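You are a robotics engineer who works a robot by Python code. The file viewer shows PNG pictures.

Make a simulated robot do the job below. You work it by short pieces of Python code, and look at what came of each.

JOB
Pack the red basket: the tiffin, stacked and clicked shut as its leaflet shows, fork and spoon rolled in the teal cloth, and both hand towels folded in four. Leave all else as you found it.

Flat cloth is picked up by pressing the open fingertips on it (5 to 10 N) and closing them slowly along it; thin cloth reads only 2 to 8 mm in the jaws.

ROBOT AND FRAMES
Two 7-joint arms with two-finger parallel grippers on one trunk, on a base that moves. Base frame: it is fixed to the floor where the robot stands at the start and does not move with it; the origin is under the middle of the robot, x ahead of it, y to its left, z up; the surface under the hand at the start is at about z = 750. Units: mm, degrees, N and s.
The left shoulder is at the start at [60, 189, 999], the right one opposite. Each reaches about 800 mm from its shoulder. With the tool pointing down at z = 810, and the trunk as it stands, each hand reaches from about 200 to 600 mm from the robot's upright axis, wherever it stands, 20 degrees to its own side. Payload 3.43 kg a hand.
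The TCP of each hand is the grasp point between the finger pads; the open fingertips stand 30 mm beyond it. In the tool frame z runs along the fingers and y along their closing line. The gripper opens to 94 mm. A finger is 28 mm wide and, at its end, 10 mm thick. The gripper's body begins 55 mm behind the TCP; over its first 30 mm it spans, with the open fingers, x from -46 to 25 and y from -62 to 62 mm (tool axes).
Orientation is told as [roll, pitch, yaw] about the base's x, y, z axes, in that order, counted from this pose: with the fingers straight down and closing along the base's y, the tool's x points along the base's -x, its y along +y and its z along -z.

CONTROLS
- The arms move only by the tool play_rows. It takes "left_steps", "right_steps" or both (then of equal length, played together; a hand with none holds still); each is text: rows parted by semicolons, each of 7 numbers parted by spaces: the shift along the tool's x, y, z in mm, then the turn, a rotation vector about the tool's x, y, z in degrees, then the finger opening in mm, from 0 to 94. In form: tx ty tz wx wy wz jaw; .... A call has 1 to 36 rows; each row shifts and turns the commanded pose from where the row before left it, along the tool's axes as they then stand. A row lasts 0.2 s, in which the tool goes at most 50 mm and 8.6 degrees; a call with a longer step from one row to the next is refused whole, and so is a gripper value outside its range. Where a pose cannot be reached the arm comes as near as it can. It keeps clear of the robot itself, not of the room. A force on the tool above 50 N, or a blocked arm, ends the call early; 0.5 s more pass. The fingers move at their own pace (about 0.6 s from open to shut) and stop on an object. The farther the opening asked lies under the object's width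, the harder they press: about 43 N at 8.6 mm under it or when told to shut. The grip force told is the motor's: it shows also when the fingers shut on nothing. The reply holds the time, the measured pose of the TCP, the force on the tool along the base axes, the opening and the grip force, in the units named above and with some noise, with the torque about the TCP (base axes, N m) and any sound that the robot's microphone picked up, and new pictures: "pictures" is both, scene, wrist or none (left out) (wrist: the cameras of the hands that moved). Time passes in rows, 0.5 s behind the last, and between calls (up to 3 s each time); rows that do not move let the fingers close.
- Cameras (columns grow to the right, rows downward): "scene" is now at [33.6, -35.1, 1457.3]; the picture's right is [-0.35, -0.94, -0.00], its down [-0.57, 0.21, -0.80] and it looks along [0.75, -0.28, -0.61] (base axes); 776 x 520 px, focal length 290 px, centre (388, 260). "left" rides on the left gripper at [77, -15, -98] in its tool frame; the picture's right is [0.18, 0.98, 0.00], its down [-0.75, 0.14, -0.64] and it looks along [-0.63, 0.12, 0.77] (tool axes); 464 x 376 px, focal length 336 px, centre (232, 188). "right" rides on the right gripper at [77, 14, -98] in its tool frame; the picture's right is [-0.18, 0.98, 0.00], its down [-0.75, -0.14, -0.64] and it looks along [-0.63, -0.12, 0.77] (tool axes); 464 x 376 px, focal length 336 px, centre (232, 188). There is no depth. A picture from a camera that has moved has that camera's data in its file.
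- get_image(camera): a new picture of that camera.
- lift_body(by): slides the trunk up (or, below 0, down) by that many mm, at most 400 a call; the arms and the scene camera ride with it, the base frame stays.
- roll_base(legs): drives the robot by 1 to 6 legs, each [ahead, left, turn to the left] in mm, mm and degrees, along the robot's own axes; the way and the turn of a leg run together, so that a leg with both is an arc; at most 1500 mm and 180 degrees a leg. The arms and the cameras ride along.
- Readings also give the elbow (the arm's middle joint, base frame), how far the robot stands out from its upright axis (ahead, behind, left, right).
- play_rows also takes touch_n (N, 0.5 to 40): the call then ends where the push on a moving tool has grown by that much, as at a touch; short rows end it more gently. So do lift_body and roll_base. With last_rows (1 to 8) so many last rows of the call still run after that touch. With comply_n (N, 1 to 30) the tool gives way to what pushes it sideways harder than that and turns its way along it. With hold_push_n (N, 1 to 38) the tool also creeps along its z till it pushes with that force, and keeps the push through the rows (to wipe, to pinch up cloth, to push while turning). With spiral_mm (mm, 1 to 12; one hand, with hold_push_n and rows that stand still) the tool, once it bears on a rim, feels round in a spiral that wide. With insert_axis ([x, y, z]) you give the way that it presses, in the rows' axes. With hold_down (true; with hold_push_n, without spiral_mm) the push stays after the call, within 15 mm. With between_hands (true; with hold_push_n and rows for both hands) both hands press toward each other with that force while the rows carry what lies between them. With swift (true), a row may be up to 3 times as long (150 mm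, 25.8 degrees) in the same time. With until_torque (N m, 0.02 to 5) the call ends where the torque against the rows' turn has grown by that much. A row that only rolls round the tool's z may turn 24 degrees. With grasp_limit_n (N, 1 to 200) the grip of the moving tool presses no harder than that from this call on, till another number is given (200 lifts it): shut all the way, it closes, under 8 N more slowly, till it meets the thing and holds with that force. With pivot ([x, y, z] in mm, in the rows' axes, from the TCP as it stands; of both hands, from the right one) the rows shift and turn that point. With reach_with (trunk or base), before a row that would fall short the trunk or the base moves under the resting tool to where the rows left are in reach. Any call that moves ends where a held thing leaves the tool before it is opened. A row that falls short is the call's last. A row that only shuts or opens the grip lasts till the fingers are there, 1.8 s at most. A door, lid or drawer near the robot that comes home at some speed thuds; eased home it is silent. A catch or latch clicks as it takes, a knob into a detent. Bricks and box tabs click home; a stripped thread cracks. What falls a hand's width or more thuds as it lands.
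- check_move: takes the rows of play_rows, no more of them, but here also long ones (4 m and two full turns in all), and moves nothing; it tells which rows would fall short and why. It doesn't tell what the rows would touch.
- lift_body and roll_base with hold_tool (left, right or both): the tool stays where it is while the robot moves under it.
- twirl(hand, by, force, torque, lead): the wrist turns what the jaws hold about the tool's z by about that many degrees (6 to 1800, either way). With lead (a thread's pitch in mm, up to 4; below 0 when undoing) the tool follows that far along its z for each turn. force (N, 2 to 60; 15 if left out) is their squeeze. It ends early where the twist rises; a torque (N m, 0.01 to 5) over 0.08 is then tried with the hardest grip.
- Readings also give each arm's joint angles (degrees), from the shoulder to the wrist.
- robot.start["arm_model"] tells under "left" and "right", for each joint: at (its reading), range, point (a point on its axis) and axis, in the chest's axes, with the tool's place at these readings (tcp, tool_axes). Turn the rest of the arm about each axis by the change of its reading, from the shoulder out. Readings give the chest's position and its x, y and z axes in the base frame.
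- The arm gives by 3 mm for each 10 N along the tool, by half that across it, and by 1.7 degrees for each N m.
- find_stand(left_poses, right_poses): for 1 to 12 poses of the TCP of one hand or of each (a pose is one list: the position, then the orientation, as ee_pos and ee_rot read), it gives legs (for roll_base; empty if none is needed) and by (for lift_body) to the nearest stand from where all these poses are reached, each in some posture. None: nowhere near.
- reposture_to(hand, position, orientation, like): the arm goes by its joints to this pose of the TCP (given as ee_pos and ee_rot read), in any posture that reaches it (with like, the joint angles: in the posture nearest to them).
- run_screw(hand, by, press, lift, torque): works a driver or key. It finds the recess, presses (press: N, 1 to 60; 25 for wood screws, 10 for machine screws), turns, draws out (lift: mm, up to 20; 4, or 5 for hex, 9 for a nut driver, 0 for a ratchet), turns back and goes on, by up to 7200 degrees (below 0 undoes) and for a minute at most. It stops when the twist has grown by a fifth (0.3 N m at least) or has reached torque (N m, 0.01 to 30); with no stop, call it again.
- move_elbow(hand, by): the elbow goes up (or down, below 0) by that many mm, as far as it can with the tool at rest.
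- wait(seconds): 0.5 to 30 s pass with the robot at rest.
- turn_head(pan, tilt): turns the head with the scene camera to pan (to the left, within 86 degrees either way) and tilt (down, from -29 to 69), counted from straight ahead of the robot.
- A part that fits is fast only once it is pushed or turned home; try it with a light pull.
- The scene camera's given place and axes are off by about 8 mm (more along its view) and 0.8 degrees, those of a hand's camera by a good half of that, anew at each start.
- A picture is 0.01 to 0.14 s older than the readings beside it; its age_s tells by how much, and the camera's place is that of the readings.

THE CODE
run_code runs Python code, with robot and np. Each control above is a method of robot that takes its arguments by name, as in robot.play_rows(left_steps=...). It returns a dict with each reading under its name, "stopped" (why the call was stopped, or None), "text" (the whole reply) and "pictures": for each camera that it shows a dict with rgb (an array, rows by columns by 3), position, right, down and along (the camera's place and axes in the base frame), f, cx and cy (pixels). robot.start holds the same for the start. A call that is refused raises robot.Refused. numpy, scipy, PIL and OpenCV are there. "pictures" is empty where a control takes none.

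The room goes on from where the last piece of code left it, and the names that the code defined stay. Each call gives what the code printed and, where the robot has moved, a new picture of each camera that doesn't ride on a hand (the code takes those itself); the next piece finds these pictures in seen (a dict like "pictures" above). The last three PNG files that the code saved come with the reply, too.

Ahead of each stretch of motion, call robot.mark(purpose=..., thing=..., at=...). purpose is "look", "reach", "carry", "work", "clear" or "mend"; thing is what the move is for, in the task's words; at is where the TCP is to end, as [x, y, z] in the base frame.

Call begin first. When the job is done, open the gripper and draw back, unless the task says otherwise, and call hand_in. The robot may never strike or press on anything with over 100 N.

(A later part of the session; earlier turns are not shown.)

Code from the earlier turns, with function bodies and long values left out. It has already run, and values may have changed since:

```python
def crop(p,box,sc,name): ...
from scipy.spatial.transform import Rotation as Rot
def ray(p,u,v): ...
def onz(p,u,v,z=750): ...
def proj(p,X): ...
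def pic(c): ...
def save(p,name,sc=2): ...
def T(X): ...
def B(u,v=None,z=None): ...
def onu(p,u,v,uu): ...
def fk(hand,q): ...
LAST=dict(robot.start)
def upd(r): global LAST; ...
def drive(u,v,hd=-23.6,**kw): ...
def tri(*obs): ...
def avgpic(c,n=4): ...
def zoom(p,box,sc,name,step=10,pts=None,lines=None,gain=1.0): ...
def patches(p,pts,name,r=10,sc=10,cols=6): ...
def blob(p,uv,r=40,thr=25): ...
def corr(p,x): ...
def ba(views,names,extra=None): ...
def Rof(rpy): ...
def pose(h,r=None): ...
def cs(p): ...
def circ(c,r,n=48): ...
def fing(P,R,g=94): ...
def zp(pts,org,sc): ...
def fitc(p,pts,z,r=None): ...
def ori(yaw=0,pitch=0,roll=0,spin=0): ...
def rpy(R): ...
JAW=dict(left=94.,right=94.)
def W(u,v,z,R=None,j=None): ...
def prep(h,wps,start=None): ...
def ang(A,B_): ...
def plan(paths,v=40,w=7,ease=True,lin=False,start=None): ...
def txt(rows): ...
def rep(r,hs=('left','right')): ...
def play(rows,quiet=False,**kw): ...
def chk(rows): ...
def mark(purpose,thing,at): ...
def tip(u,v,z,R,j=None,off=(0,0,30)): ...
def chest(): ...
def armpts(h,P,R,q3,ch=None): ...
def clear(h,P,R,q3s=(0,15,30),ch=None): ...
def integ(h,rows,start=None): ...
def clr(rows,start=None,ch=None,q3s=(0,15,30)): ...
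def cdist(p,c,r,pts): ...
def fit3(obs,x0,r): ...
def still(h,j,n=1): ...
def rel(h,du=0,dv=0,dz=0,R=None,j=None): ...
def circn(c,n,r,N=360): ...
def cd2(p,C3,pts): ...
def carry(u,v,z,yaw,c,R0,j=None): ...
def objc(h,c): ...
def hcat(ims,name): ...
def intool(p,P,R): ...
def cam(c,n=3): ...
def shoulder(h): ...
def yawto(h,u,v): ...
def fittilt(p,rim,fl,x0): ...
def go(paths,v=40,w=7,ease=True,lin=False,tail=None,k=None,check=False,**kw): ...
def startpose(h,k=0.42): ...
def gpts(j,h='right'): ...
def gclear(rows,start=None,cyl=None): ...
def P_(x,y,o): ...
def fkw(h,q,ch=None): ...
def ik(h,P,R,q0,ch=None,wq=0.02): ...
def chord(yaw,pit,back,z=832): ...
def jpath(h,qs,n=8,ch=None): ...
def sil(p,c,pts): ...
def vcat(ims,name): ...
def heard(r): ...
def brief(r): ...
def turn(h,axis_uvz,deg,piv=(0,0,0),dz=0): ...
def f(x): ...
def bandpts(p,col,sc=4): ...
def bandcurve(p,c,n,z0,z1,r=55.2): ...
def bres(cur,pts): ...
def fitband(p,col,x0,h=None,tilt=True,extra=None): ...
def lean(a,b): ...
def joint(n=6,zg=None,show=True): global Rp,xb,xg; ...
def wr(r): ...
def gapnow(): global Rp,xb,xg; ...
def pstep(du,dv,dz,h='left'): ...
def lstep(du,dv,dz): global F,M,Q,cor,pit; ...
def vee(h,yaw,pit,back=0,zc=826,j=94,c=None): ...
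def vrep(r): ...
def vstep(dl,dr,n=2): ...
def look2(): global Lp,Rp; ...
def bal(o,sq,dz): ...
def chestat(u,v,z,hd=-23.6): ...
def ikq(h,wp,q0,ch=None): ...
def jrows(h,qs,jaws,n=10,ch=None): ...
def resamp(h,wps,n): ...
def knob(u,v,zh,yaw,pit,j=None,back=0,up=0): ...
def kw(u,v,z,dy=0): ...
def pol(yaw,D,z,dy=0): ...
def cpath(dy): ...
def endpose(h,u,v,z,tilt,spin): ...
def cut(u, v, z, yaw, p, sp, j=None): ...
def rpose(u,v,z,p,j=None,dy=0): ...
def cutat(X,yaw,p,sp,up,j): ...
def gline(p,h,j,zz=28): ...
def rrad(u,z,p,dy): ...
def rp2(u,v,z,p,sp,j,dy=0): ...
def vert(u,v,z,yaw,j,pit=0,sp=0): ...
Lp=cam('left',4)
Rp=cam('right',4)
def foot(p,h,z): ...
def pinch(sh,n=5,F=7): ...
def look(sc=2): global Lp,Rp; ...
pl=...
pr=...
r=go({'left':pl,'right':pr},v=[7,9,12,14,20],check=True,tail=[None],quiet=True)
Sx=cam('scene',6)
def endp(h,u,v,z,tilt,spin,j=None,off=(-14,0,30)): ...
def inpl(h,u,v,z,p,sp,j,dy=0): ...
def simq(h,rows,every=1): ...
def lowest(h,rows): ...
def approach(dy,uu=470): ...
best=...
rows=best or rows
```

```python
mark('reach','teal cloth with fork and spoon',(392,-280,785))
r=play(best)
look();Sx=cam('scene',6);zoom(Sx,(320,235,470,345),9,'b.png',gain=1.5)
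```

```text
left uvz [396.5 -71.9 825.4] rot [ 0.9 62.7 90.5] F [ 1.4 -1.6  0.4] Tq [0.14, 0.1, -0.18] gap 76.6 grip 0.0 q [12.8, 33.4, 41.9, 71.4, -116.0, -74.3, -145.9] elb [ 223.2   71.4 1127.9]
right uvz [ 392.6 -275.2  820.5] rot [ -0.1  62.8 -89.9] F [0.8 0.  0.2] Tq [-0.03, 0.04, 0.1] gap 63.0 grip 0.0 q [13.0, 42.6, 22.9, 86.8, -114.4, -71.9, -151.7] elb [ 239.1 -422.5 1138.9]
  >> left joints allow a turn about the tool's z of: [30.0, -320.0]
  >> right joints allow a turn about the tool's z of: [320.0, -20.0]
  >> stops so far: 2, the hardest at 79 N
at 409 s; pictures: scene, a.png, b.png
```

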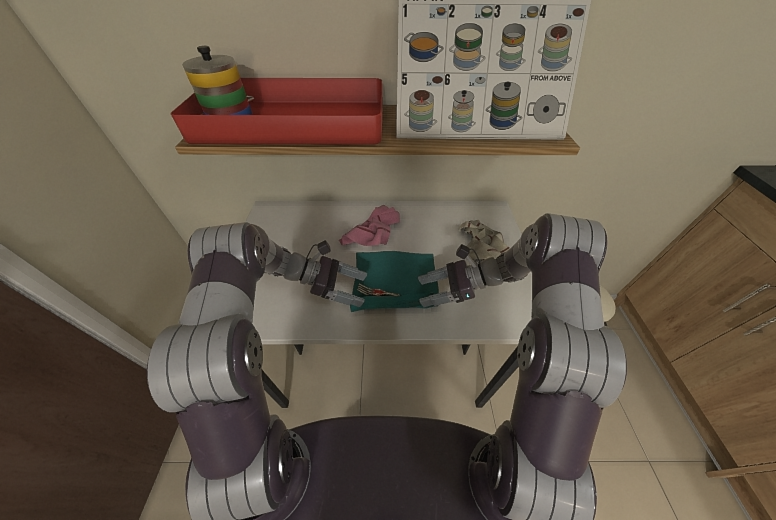

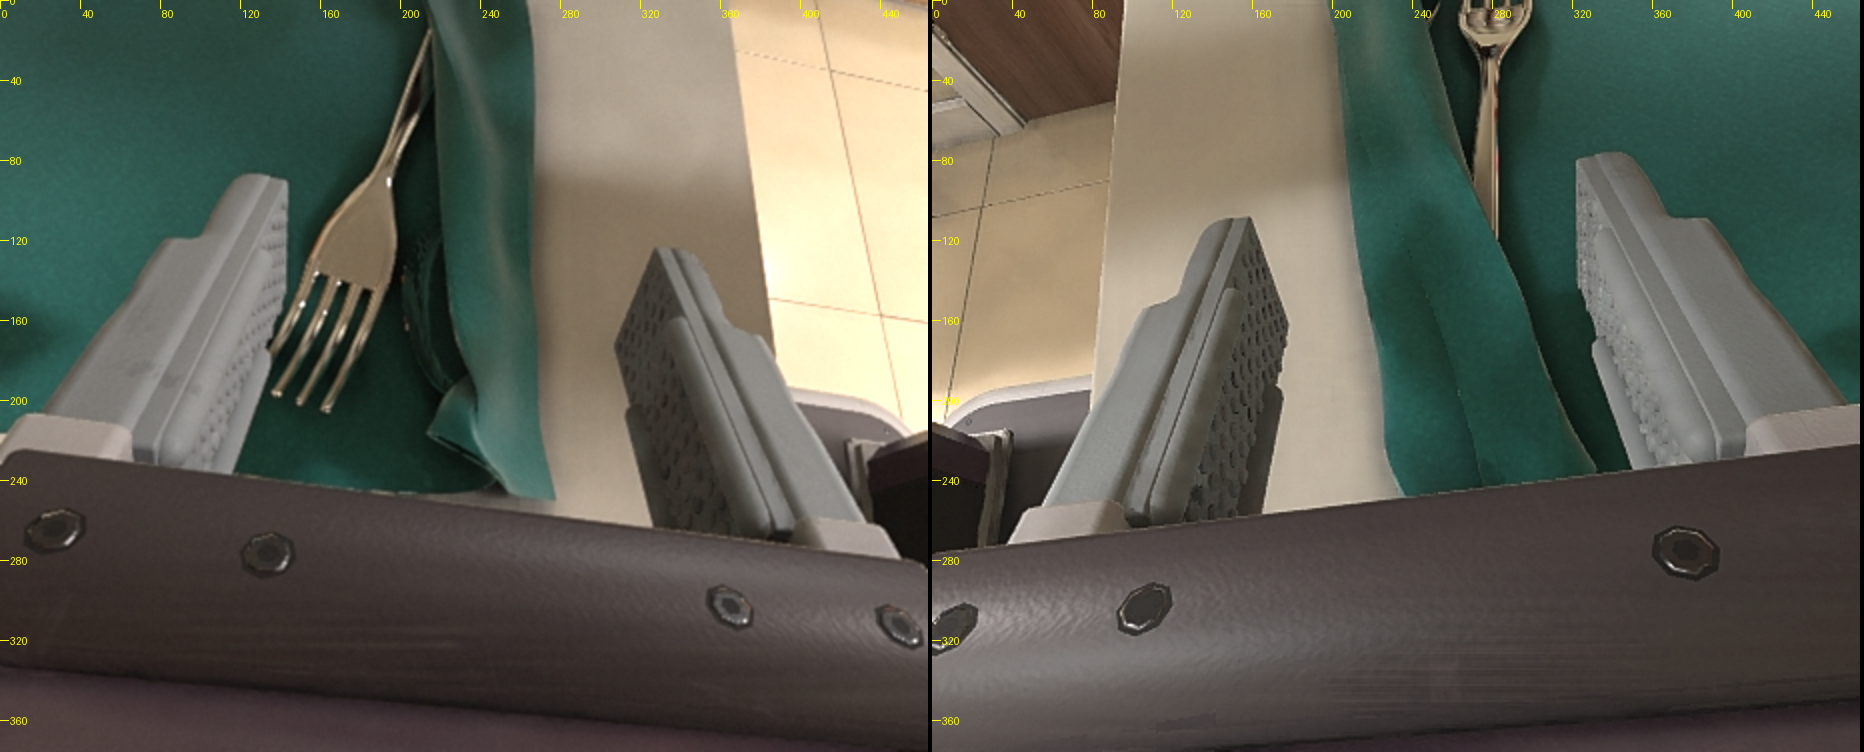

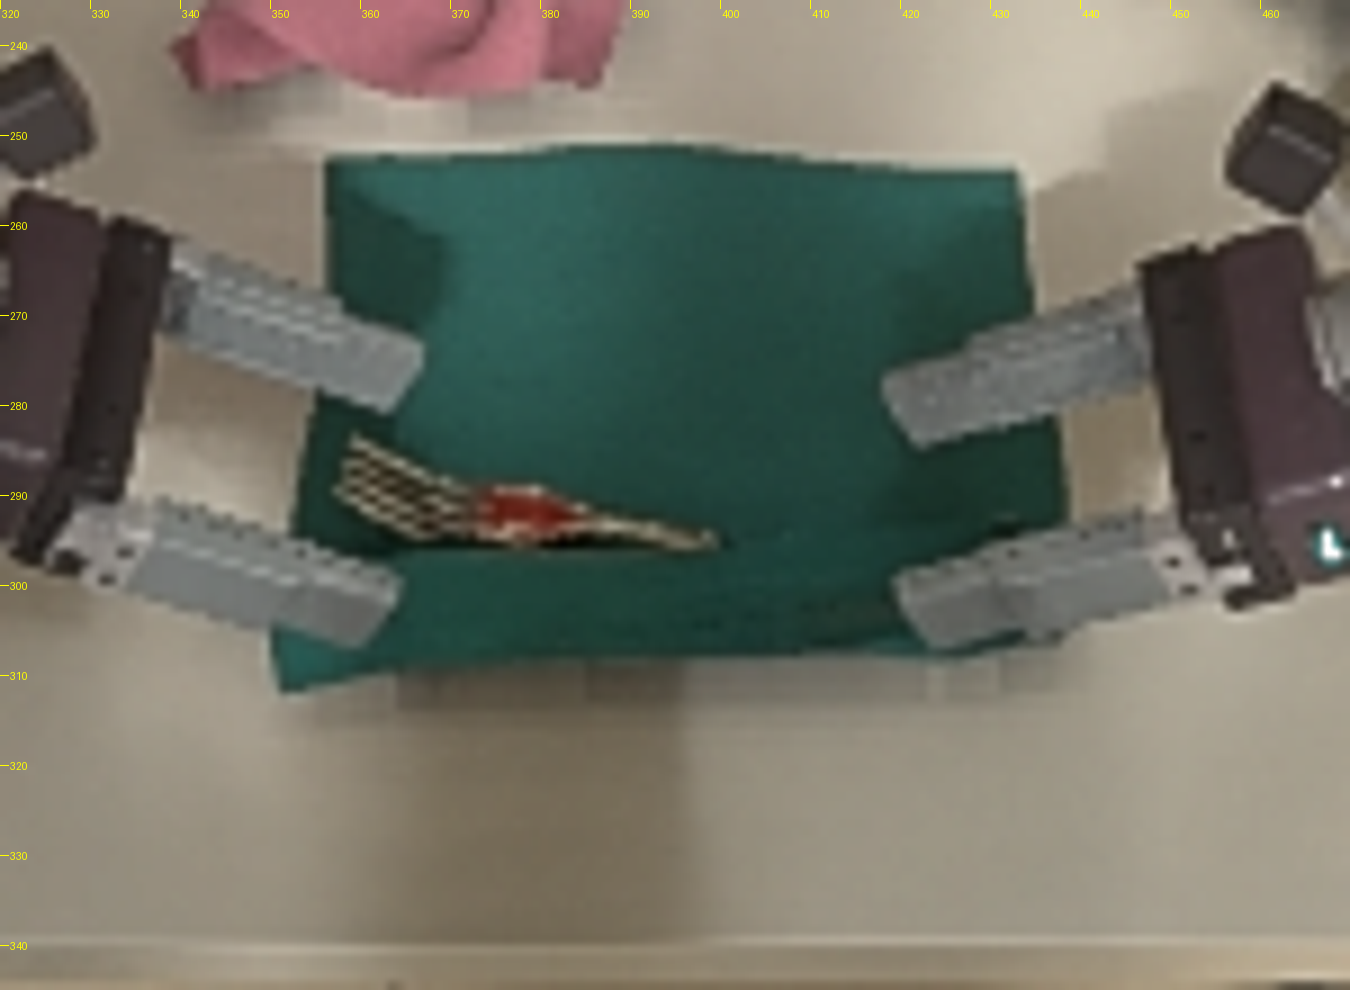

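```python
def L2(x,y,z): return np.round(T(onz(Lp,x/2,y/2,z)),1).tolist()
def R2(x,y,z): return np.round(T(onz(Rp,(x-932)/2,y/2,z)),1).tolist()
print('tines',L2(275,395,776),L2(327,410,776),L2(272,345,770),'head front',L2(312,260,763),L2(335,210,766),'head rear',L2(392,280,763))
print('bowl front',L2(405,290,768),'bowl tip',L2(445,390,768))
print('hem rear',L2(537,300,780),L2(555,498,785),'crease',L2(445,280,785),'left edge',L2(350,487,758))
print('R rear',R2(1365,290,762),R2(1385,440,762),'crease',R2(1530,300,768),R2(1570,420,768),'handle',R2(1490,150,766),R2(1492,230,764))
for q in((356.3,252.3),(433,254),(352,297),(438.5,300),(357.5,289),(359,283.5)): print(T(onz(Sx,*q,754)),end='')
```

```text
tines [435.8, -75.5, 776.0] [422.7, -73.5, 776.0] [440.1, -91.3, 770.0] head front [435.4, -123.0, 763.0] [431.3, -139.5, 766.0] head rear [411.5, -120.6, 763.0]
bowl front [407.4, -115.2, 768.0] bowl tip [393.0, -86.4, 768.0]
hem rear [371.5, -111.9, 780.0] [366.0, -56.4, 785.0] crease [397.8, -110.4, 785.0] left edge [414.5, -59.0, 758.0]
R rear [371.4, -228.4, 762.0] [374.0, -273.2, 762.0] crease [415.4, -242.4, 768.0] [419.8, -275.8, 768.0] handle [411.8, -190.6, 766.0] [408.9, -216.6, 764.0]
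[576.9 -54.8 754. ][ 576.  -304.4  754. ][402.4 -59.1 754. ][ 398.6 -306.   754. ][430.8 -72.3 754. ][450.9 -74.9 754. ]
at 409 s; pictures: none, as the robot has not moved
```

```python
r=go({'left':[endp('left',405,-108,780,27,0,84),endp('left',405,-116,763,27,0,84)],'right':[endp('right',396,-248,776,27,0,60),endp('right',396,-243,759,27,0,60)]},v=12,check=True,quiet=True);brief(r)
r=go({'left':[rel('left',0,0,-14)],'right':[rel('right',0,0,-14)]},v=2,ease=False,touch_n=3,quiet=True);brief(r)
def corner(h): P,R=pose(h);return T(P+R@np.array([-14,0,30.]))
print(corner('left'),corner('right'))
look()
```

```text
left clear min 203 at row 0 of 5, end 208; wrist dist max 442
right clear min 209 at row 0 of 5, end 213; wrist dist max 437
  left [405.1 -95.5 789.3] F [ 1.3 -1.4  0.3] Tq [0.13, 0.09, -0.15] gap 85.1 |  right [ 395.5 -262.9  786.2] F [ 0.6 -0.2  0.3] Tq [-0.02, 0.04, 0.09] gap 60.1 |[] 
  left [405.4 -95.5 781.6] F [ 1.4 -1.6  0.7] Tq [0.13, 0.06, -0.15] gap 85.1 |  right [ 395.9 -263.5  778.5] F [0.9 0.  0.8] Tq [-0.01, 0.03, 0.1] gap 60.1 |[] stopped in row 6 (right hand): the force on the tool changed by as much as was asked; the commanded pose now lies on the row's line, as far along as the tool got
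[ 405.7 -116.   755.6] [ 395.8 -243.3  752.3]
at 412 s; pictures: scene, a.png
```

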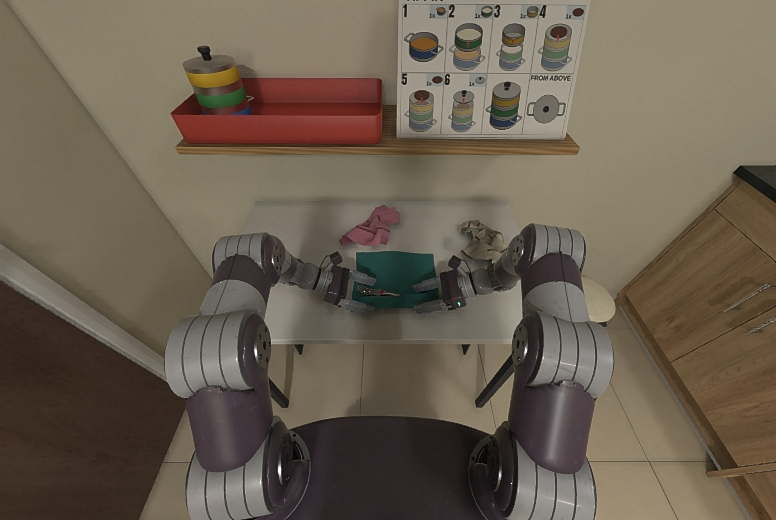

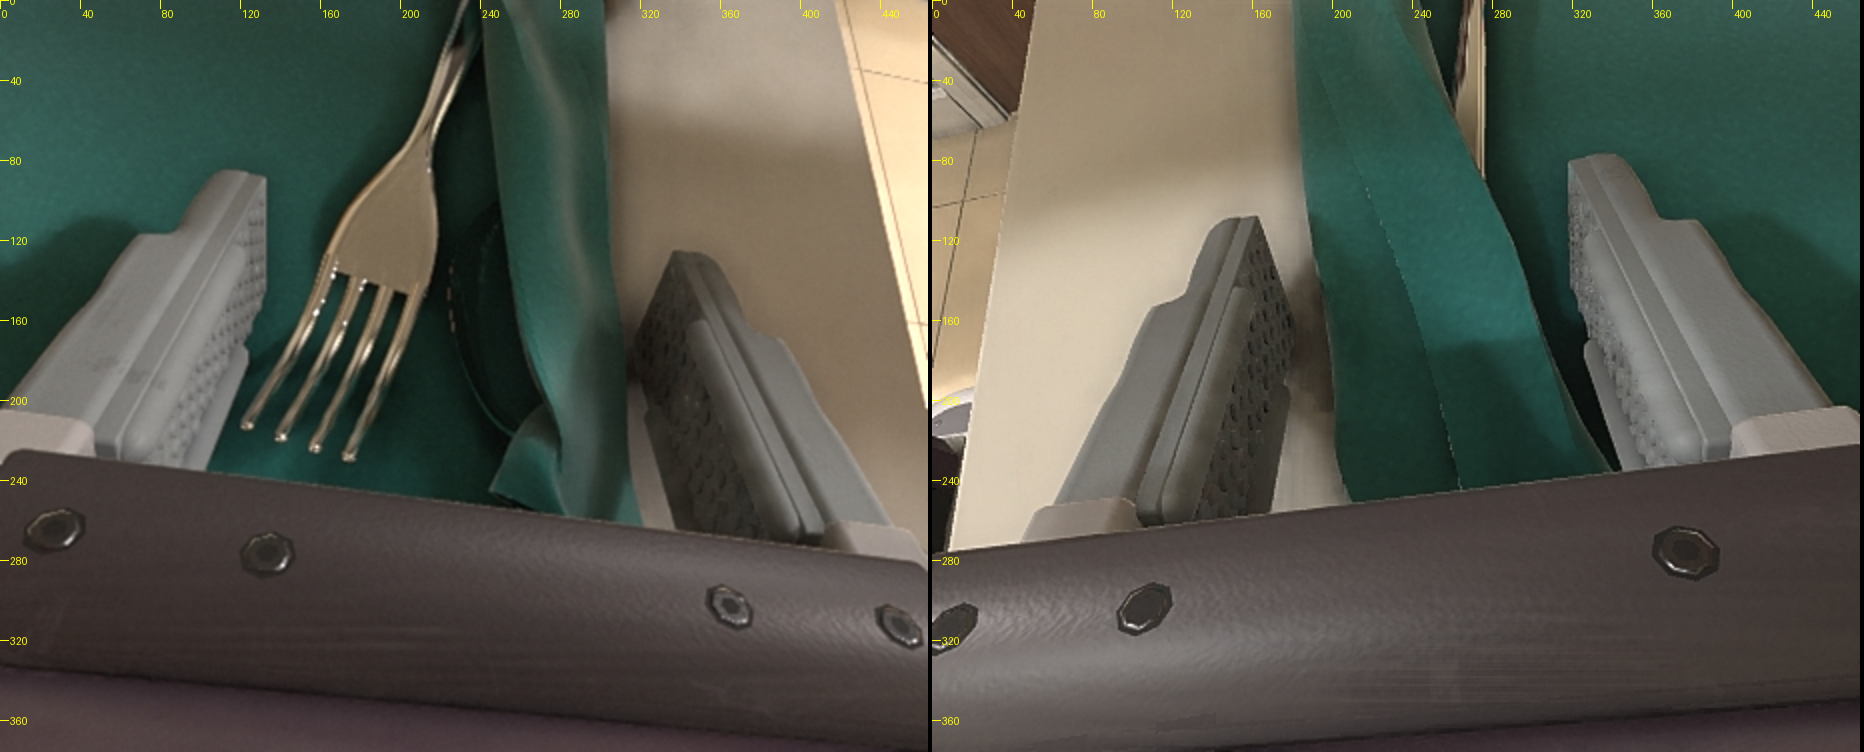

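```python
rows={}
for h,du,dz in(('left',-13,0.8),('right',-5,1.2)):
    Rt=pose(h)[1].T;js=np.linspace(JAW[h],13,8)[1:]
    rows[h]=[list(Rt@B(du/7,0,dz if i==0 else 0))+[0,0,0,j] for i,j in enumerate(js)]+[[0]*7]*2
mark('work','teal cloth with fork and spoon',(391,-263,780))
r=play(rows,grasp_limit_n=25,quiet=True);brief(r);print(r['left_gripper_force'],r['right_gripper_force'])
look();Sx=cam('scene',6);zoom(Sx,(320,235,470,345),9,'b.png',gain=1.5)
```

```text
left [392.2 -95.6 783.7] F [ 1.9 -1.9  4.6] Tq [0.05, 0.11, -0.13] gap 24.4 |  right [ 390.9 -263.5  781.2] F [-0.4  0.5  6. ] Tq [0.0, 0.12, 0.09] gap 5.0 |[] 
24.5 23.6
at 425 s; pictures: scene, a.png, b.png
```

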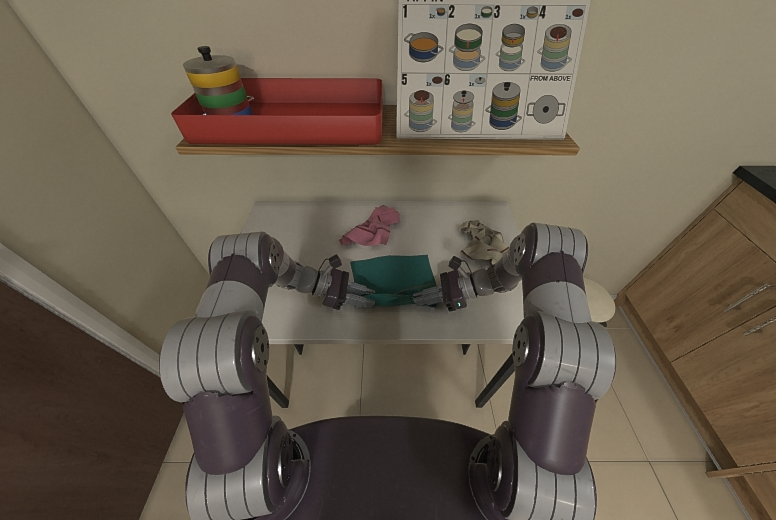

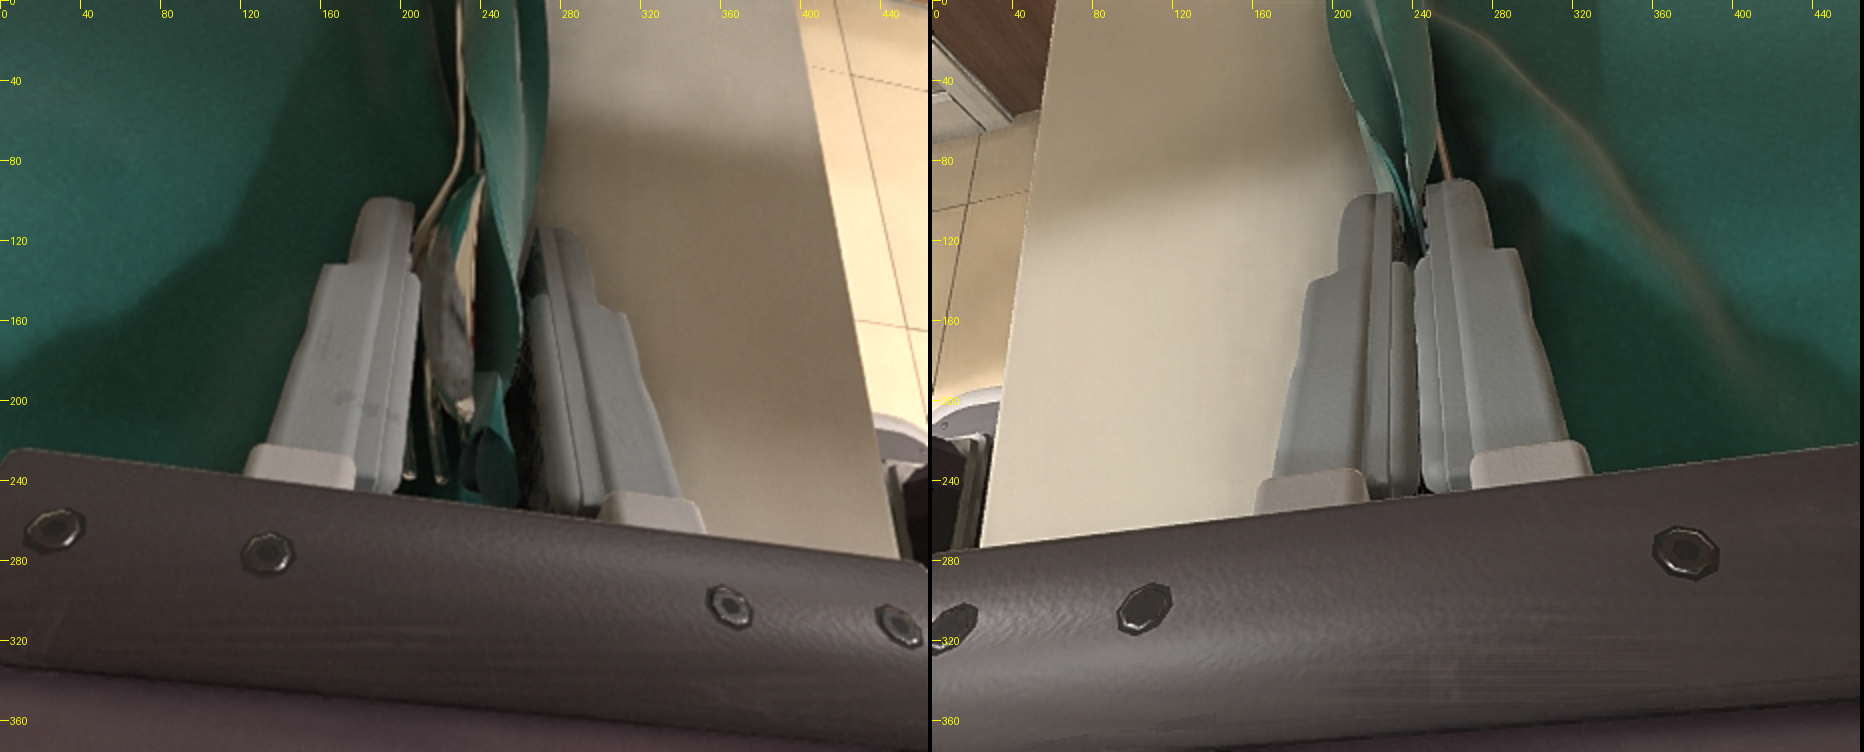

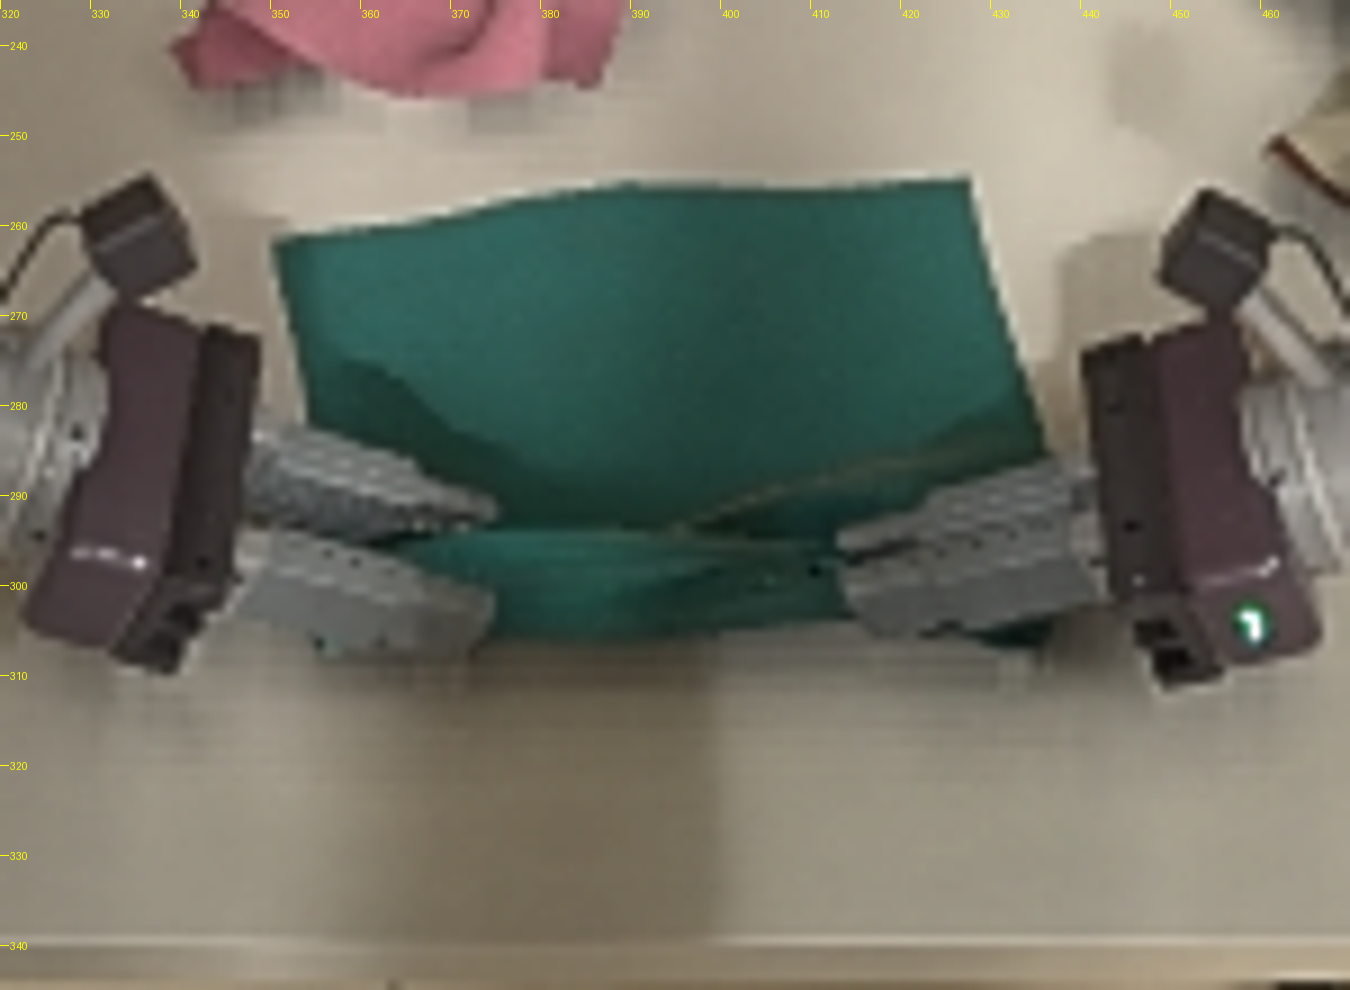

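```python
CP={'left':np.array([0,0,22.]),'right':np.array([-6,0,22.])}
C0={h:T(pose(h)[0]+pose(h)[1]@CP[h]) for h in CP};print(C0)
ZO={'left':np.array([1.0,0,3.0]),'right':np.zeros(3)}
def wind(h,u,z,tilt,spin,j=None): return endp(h,u+ZO[h][0],C0[h][1],z+ZO[h][2],tilt,spin,j,(0,0,22))
def first(h):
    c=C0[h]-ZO[h]
    return [endp(h,c[0]+ZO[h][0],C0[h][1],c[2]+22+ZO[h][2],20,0,None,CP[h]),wind(h,386,822,3,6),wind(h,374,850,0,40),wind(h,360,866,0,78),wind(h,352,870,0,112)]
rows=plan({h:first(h) for h in CP},v=22,w=8);chk(rows)
for h in rows: simq(h,rows[h],3);lowest(h,rows[h])
A={h:[T(P+R@CP[h]) for P,R in integ(h,rows[h])] for h in CP};print([round(float(np.linalg.norm(a-b)),1) for a,b in zip(A['left'],A['right'])])
```

```text
{'left': array([ 392.3, -115.3,  773.8]), 'right': array([ 390.8, -246.6,  765.8])}
18 rows: every row is in reach
left [[-110, -74, -151], [-103, -93, -148], [-103, -95, -126], [-103, -95, -105], [-103, -95, -83], [-104, -95, -61]] [14, 41, 33, 88, -104, -94, -50]
left lowest [771, 779, 778, 776, 776, 776, 776, 777, 779, 783, 787, 792, 798, 804, 808, 806, 806, 804]
right [[-111, -74, -156], [-105, -93, -152], [-105, -95, -130], [-105, -95, -108], [-106, -95, -86], [-106, -95, -64]] [17, 50, 17, 97, -106, -95, -53]
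right lowest [768, 777, 775, 773, 773, 773, 773, 774, 776, 780, 784, 789, 795, 801, 805, 803, 803, 801]
[131.6, 131.7, 132.2, 132.0, 131.9, 131.8, 131.7, 131.7, 131.6, 131.6, 131.6, 131.6, 131.6, 131.6, 131.6, 131.5, 131.5, 131.5]
at 427 s; pictures: scene
```

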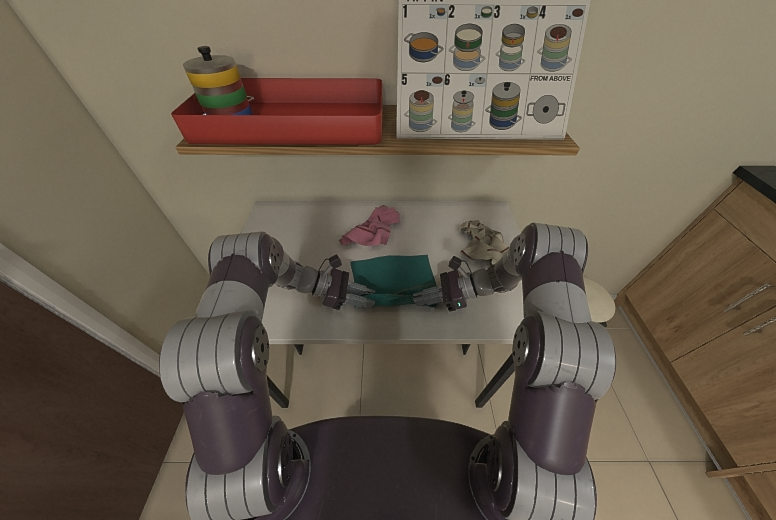

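```python
mark('work','teal cloth with fork and spoon',(352,-269,870))
r=play(rows);brief(r)
look();Sx=cam('scene',6);zoom(Sx,(300,235,490,365),7.5,'b.png',gain=1.5)
```

```text
left uvz [353.  -93.5 872. ] rot [ 89.7 -21.8 180.2] F [ 2.4 -2.7  0.5] Tq [0.07, 0.01, -0.33] gap 0.0 grip 33.6 q [14.5, 40.0, 34.3, 87.3, -103.8, -94.2, -50.3] elb [ 235.8   82.4 1119.9]
right uvz [ 352.  -268.   868.4] rot [-90. -22. 180.] F [1.  0.7 0.2] Tq [-0.08, -0.02, 0.12] gap 3.0 grip 23.8 q [16.6, 48.6, 19.4, 96.1, -106.1, -94.5, -52.9] elb [ 247.5 -441.9 1119.9]
  >> left joints allow a turn about the tool's z of: [130.0, -220.0]
  >> right joints allow a turn about the tool's z of: [220.0, -120.0]
  >> stops so far: 2, the hardest at 79 N
  left [353.  -93.5 872. ] F [ 2.4 -2.7  0.5] Tq [0.07, 0.01, -0.33] gap 0.0 |  right [ 352.  -268.   868.4] F [1.  0.7 0.2] Tq [-0.08, -0.02, 0.12] gap 3.0 |[]
at 432 s; pictures: scene, a.png, b.png
```

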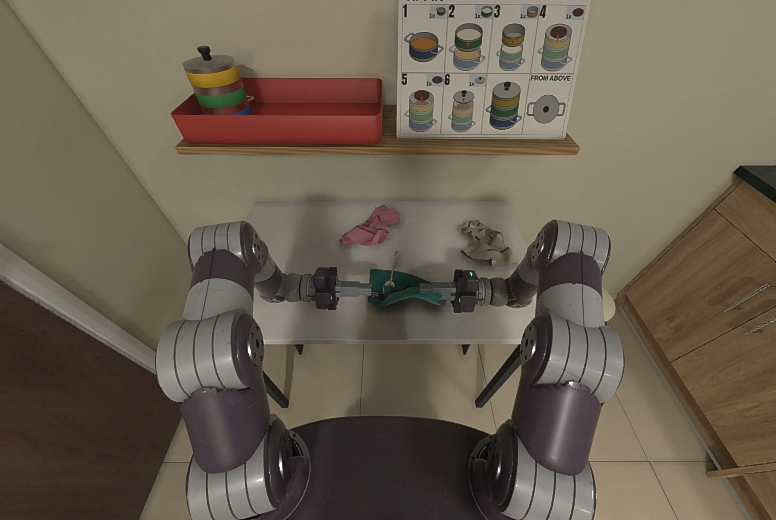

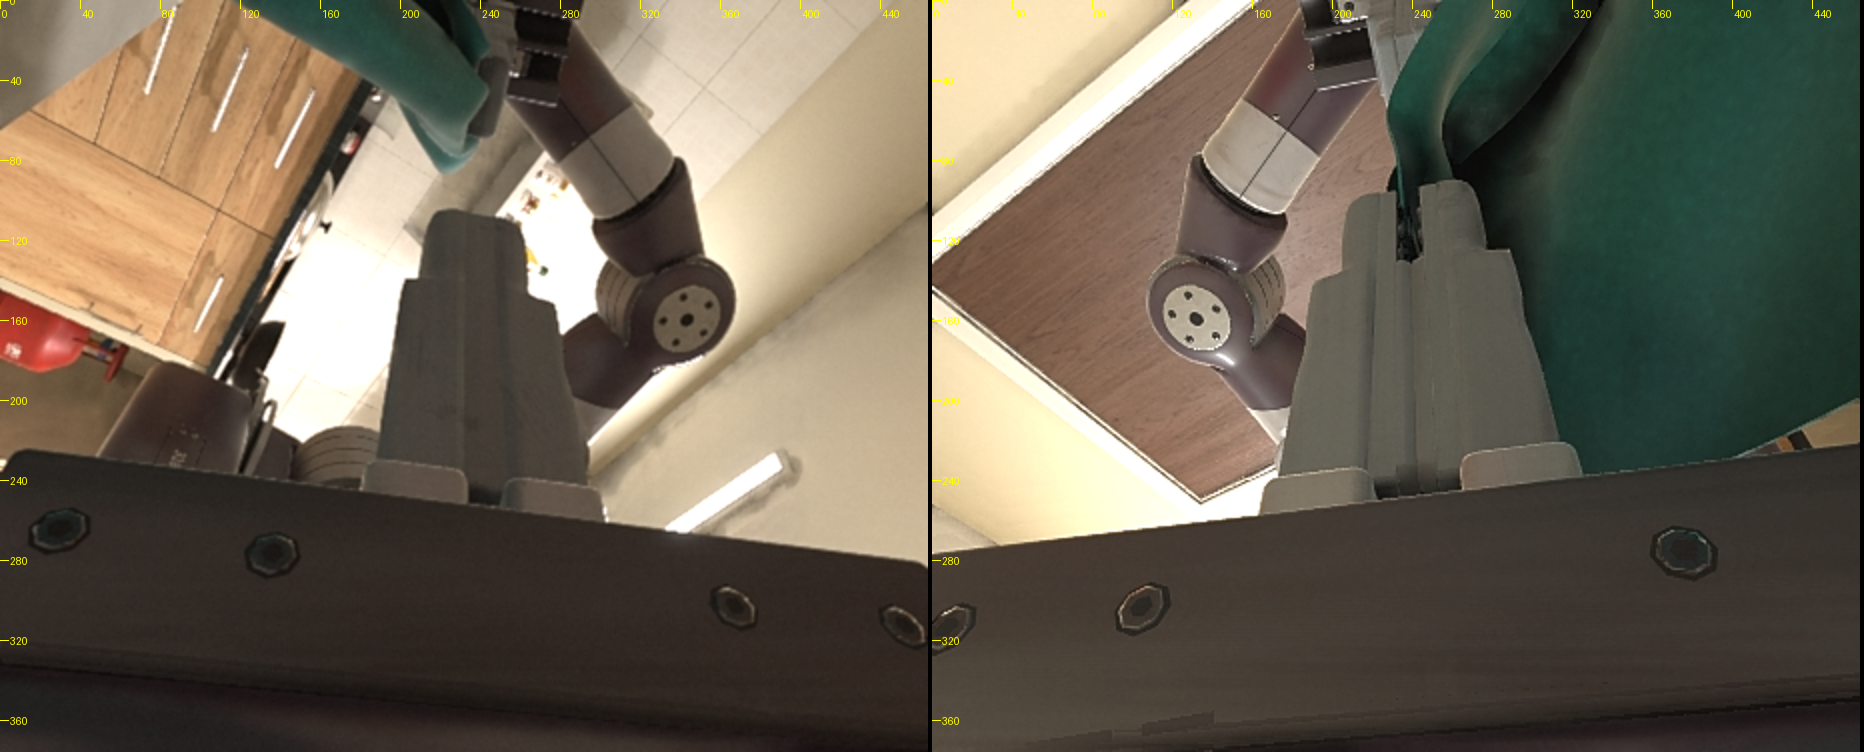

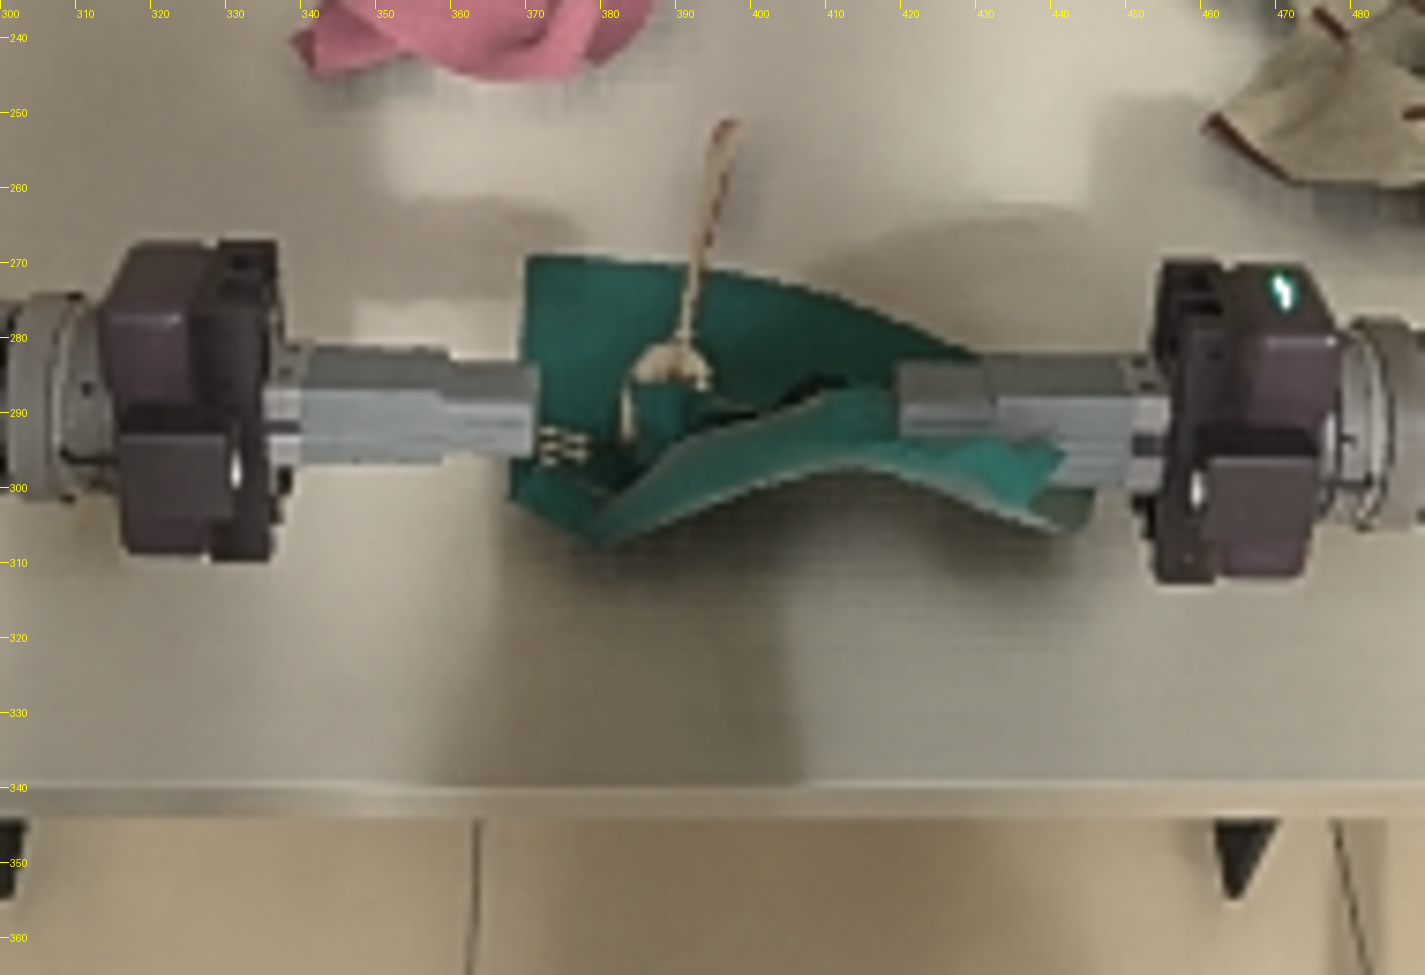

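```python
Sx=cam('scene',16);zoom(Sx,(355,245,460,320),15,'b.png',gain=1.8,step=5)
for n_,q,z_ in(('spoon end',(396.8,251),754),('spoon neck',(391,281),762),('cloth FL',(370,269),753),('cloth L kink',(368,301),753),('low',(380,308),760),('tines',(372,294),770),('far edge',(420,278),753)): print(n_,T(onz(Sx,*q,z_)))
```

```text
spoon end [ 586.2 -186.7  754. ]
spoon neck [ 456.6 -169.7  762. ]
cloth FL [ 508.4 -103.8  753. ]
cloth L kink [ 390.7 -105.7  753. ]
low [ 364.1 -141.   760. ]
tines [ 403.2 -116.9  770. ]
far edge [ 477.1 -257.3  753. ]
at 432 s; pictures: b.png
```

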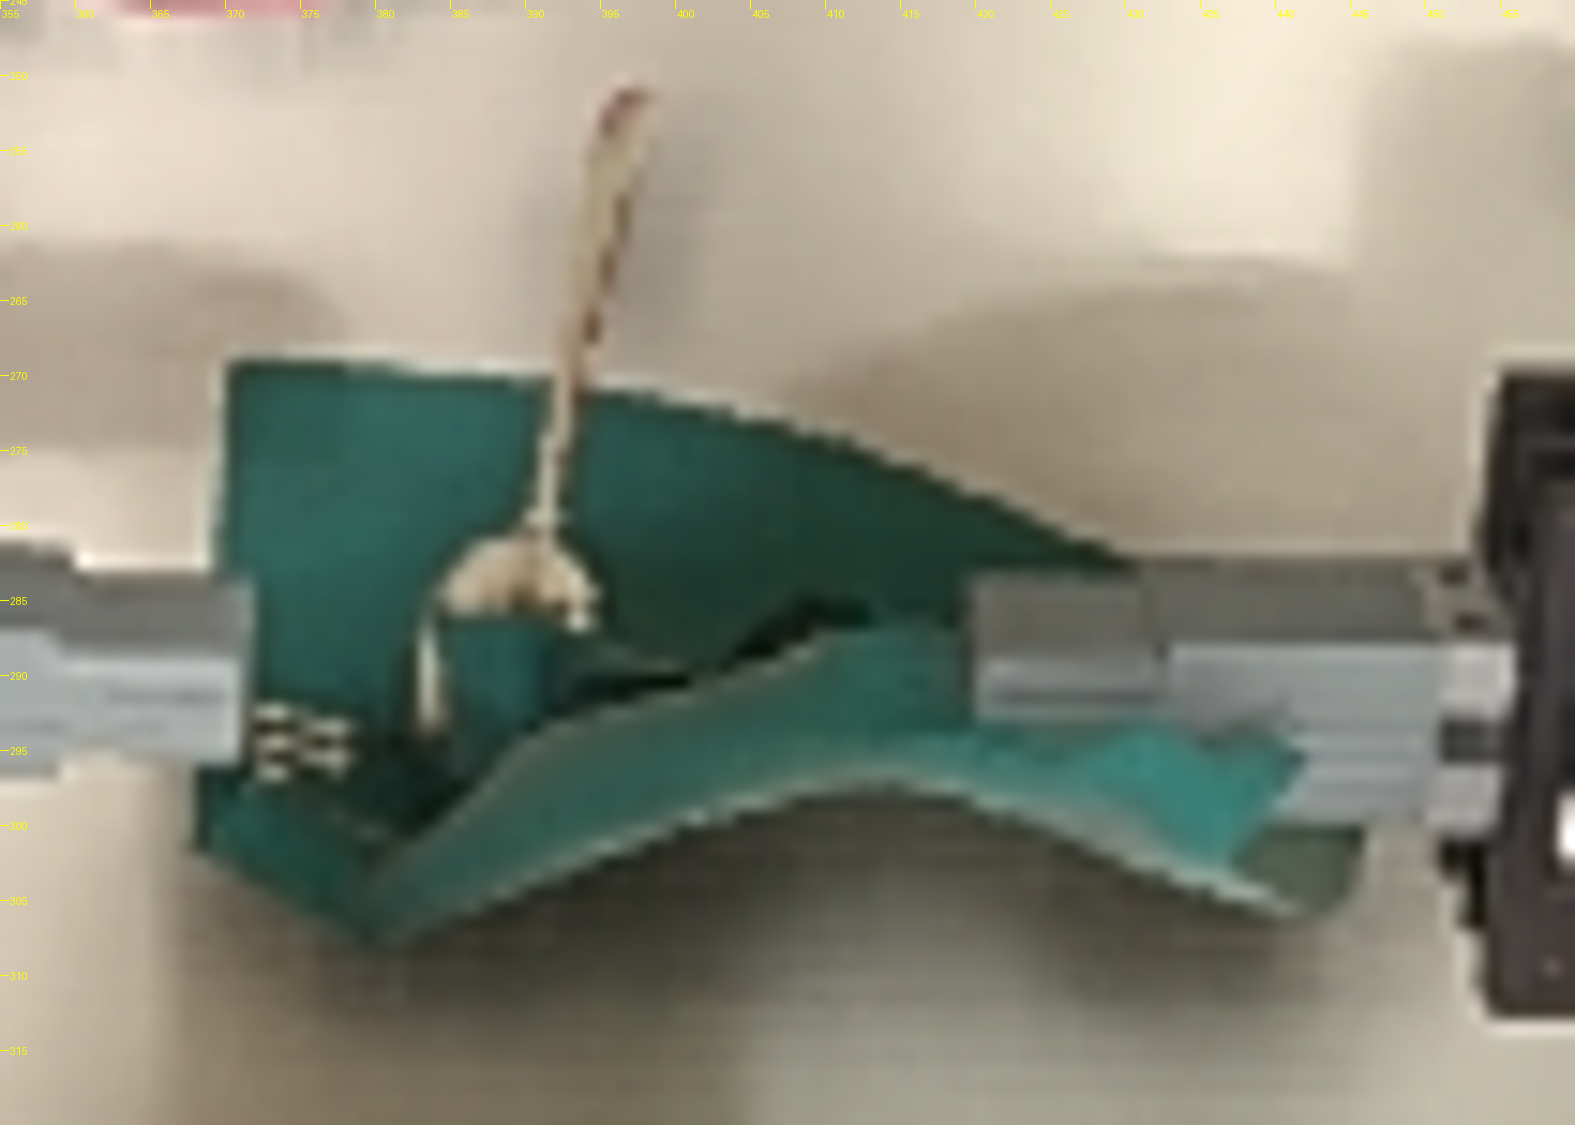

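```python
def oriS(yaw,p,sp): return ori(yaw,p)@Rot.from_euler('z',sp,degrees=True).as_matrix()
pr=[wind('right',346,860,0,78),wind('right',338,846,0,40),wind('right',330,820,4,8),endp('right',322,C0['right'][1],778,23,0,None,(0,0,22))]
pl=[tip(370,-75,880,oriS(-70,80,78),10),tip(410,-55,875,oriS(-45,66,86),25),tip(460,-52,870,oriS(-22,56,92),40),inpl('left',490,-60,865,50,98,46)]
rows=plan({'left':pl,'right':pr},v=30,w=8);c=chk(rows)
for h in rows: simq(h,rows[h],2);lowest(h,rows[h])
mark('mend','teal cloth',(322,-266,790))
if 'every row' in c['text']:
    r=play(rows);r=play(still('right',36,1),grasp_limit_n=200,quiet=True)
    look();Sx=cam('scene',8);zoom(Sx,(330,235,470,345),10,'b.png',gain=1.7)
```

```text
17 rows: every row is in reach
left [[-103, -93, -51], [-100, -87, -56], [-94, -80, -62], [-86, -72, -64], [-75, -62, -66], [-61, -52, -68], [-44, -39, -71], [-24, -26, -80], [0, -18, -98]] [-9, 7, 40, 100, 0, -18, -98]
left lowest [808, 815, 821, 826, 830, 835, 839, 844, 848, 852, 852, 850, 848, 846, 843, 841, 840]
right [[-106, -95, -57], [-106, -94, -73], [-107, -94, -89], [-107, -94, -105], [-107, -94, -121], [-108, -93, -137], [-108, -91, -154], [-110, -82, -163], [-110, -71, -167]] [15, 38, 36, 93, -110, -71, -167]
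right lowest [800, 800, 800, 795, 788, 782, 778, 774, 772, 770, 770, 770, 771, 771, 770, 767, 762]
left uvz [467.8 -56.8 883.7] rot [  49.6    6.2 -104.1] F [ 0.  -2.6  0.1] Tq [0.2, 0.01, 0.28] gap 44.9 grip 0.1 q [-8.3, 6.2, 42.5, 98.6, -1.4, -17.3, -97.2] elb [ 137.6   -7.7 1225.9]
right uvz [ 322.1 -267.9  786.8] rot [ -0.5  67.1 -90.5] F [0.9 0.3 0.7] Tq [-0.09, 0.08, 0.1] gap 3.0 grip 24.0 q [15.5, 39.1, 34.4, 94.2, -110.0, -70.9, -167.3] elb [ 232.4 -432.2 1124.2]
  >> left joints allow a turn about the tool's z of: [70.0, -270.0]
  >> right joints allow a turn about the tool's z of: [340.0, -10.0]
  >> stops so far: 2, the hardest at 79 N
at 438 s; pictures: scene, a.png, b.png
```

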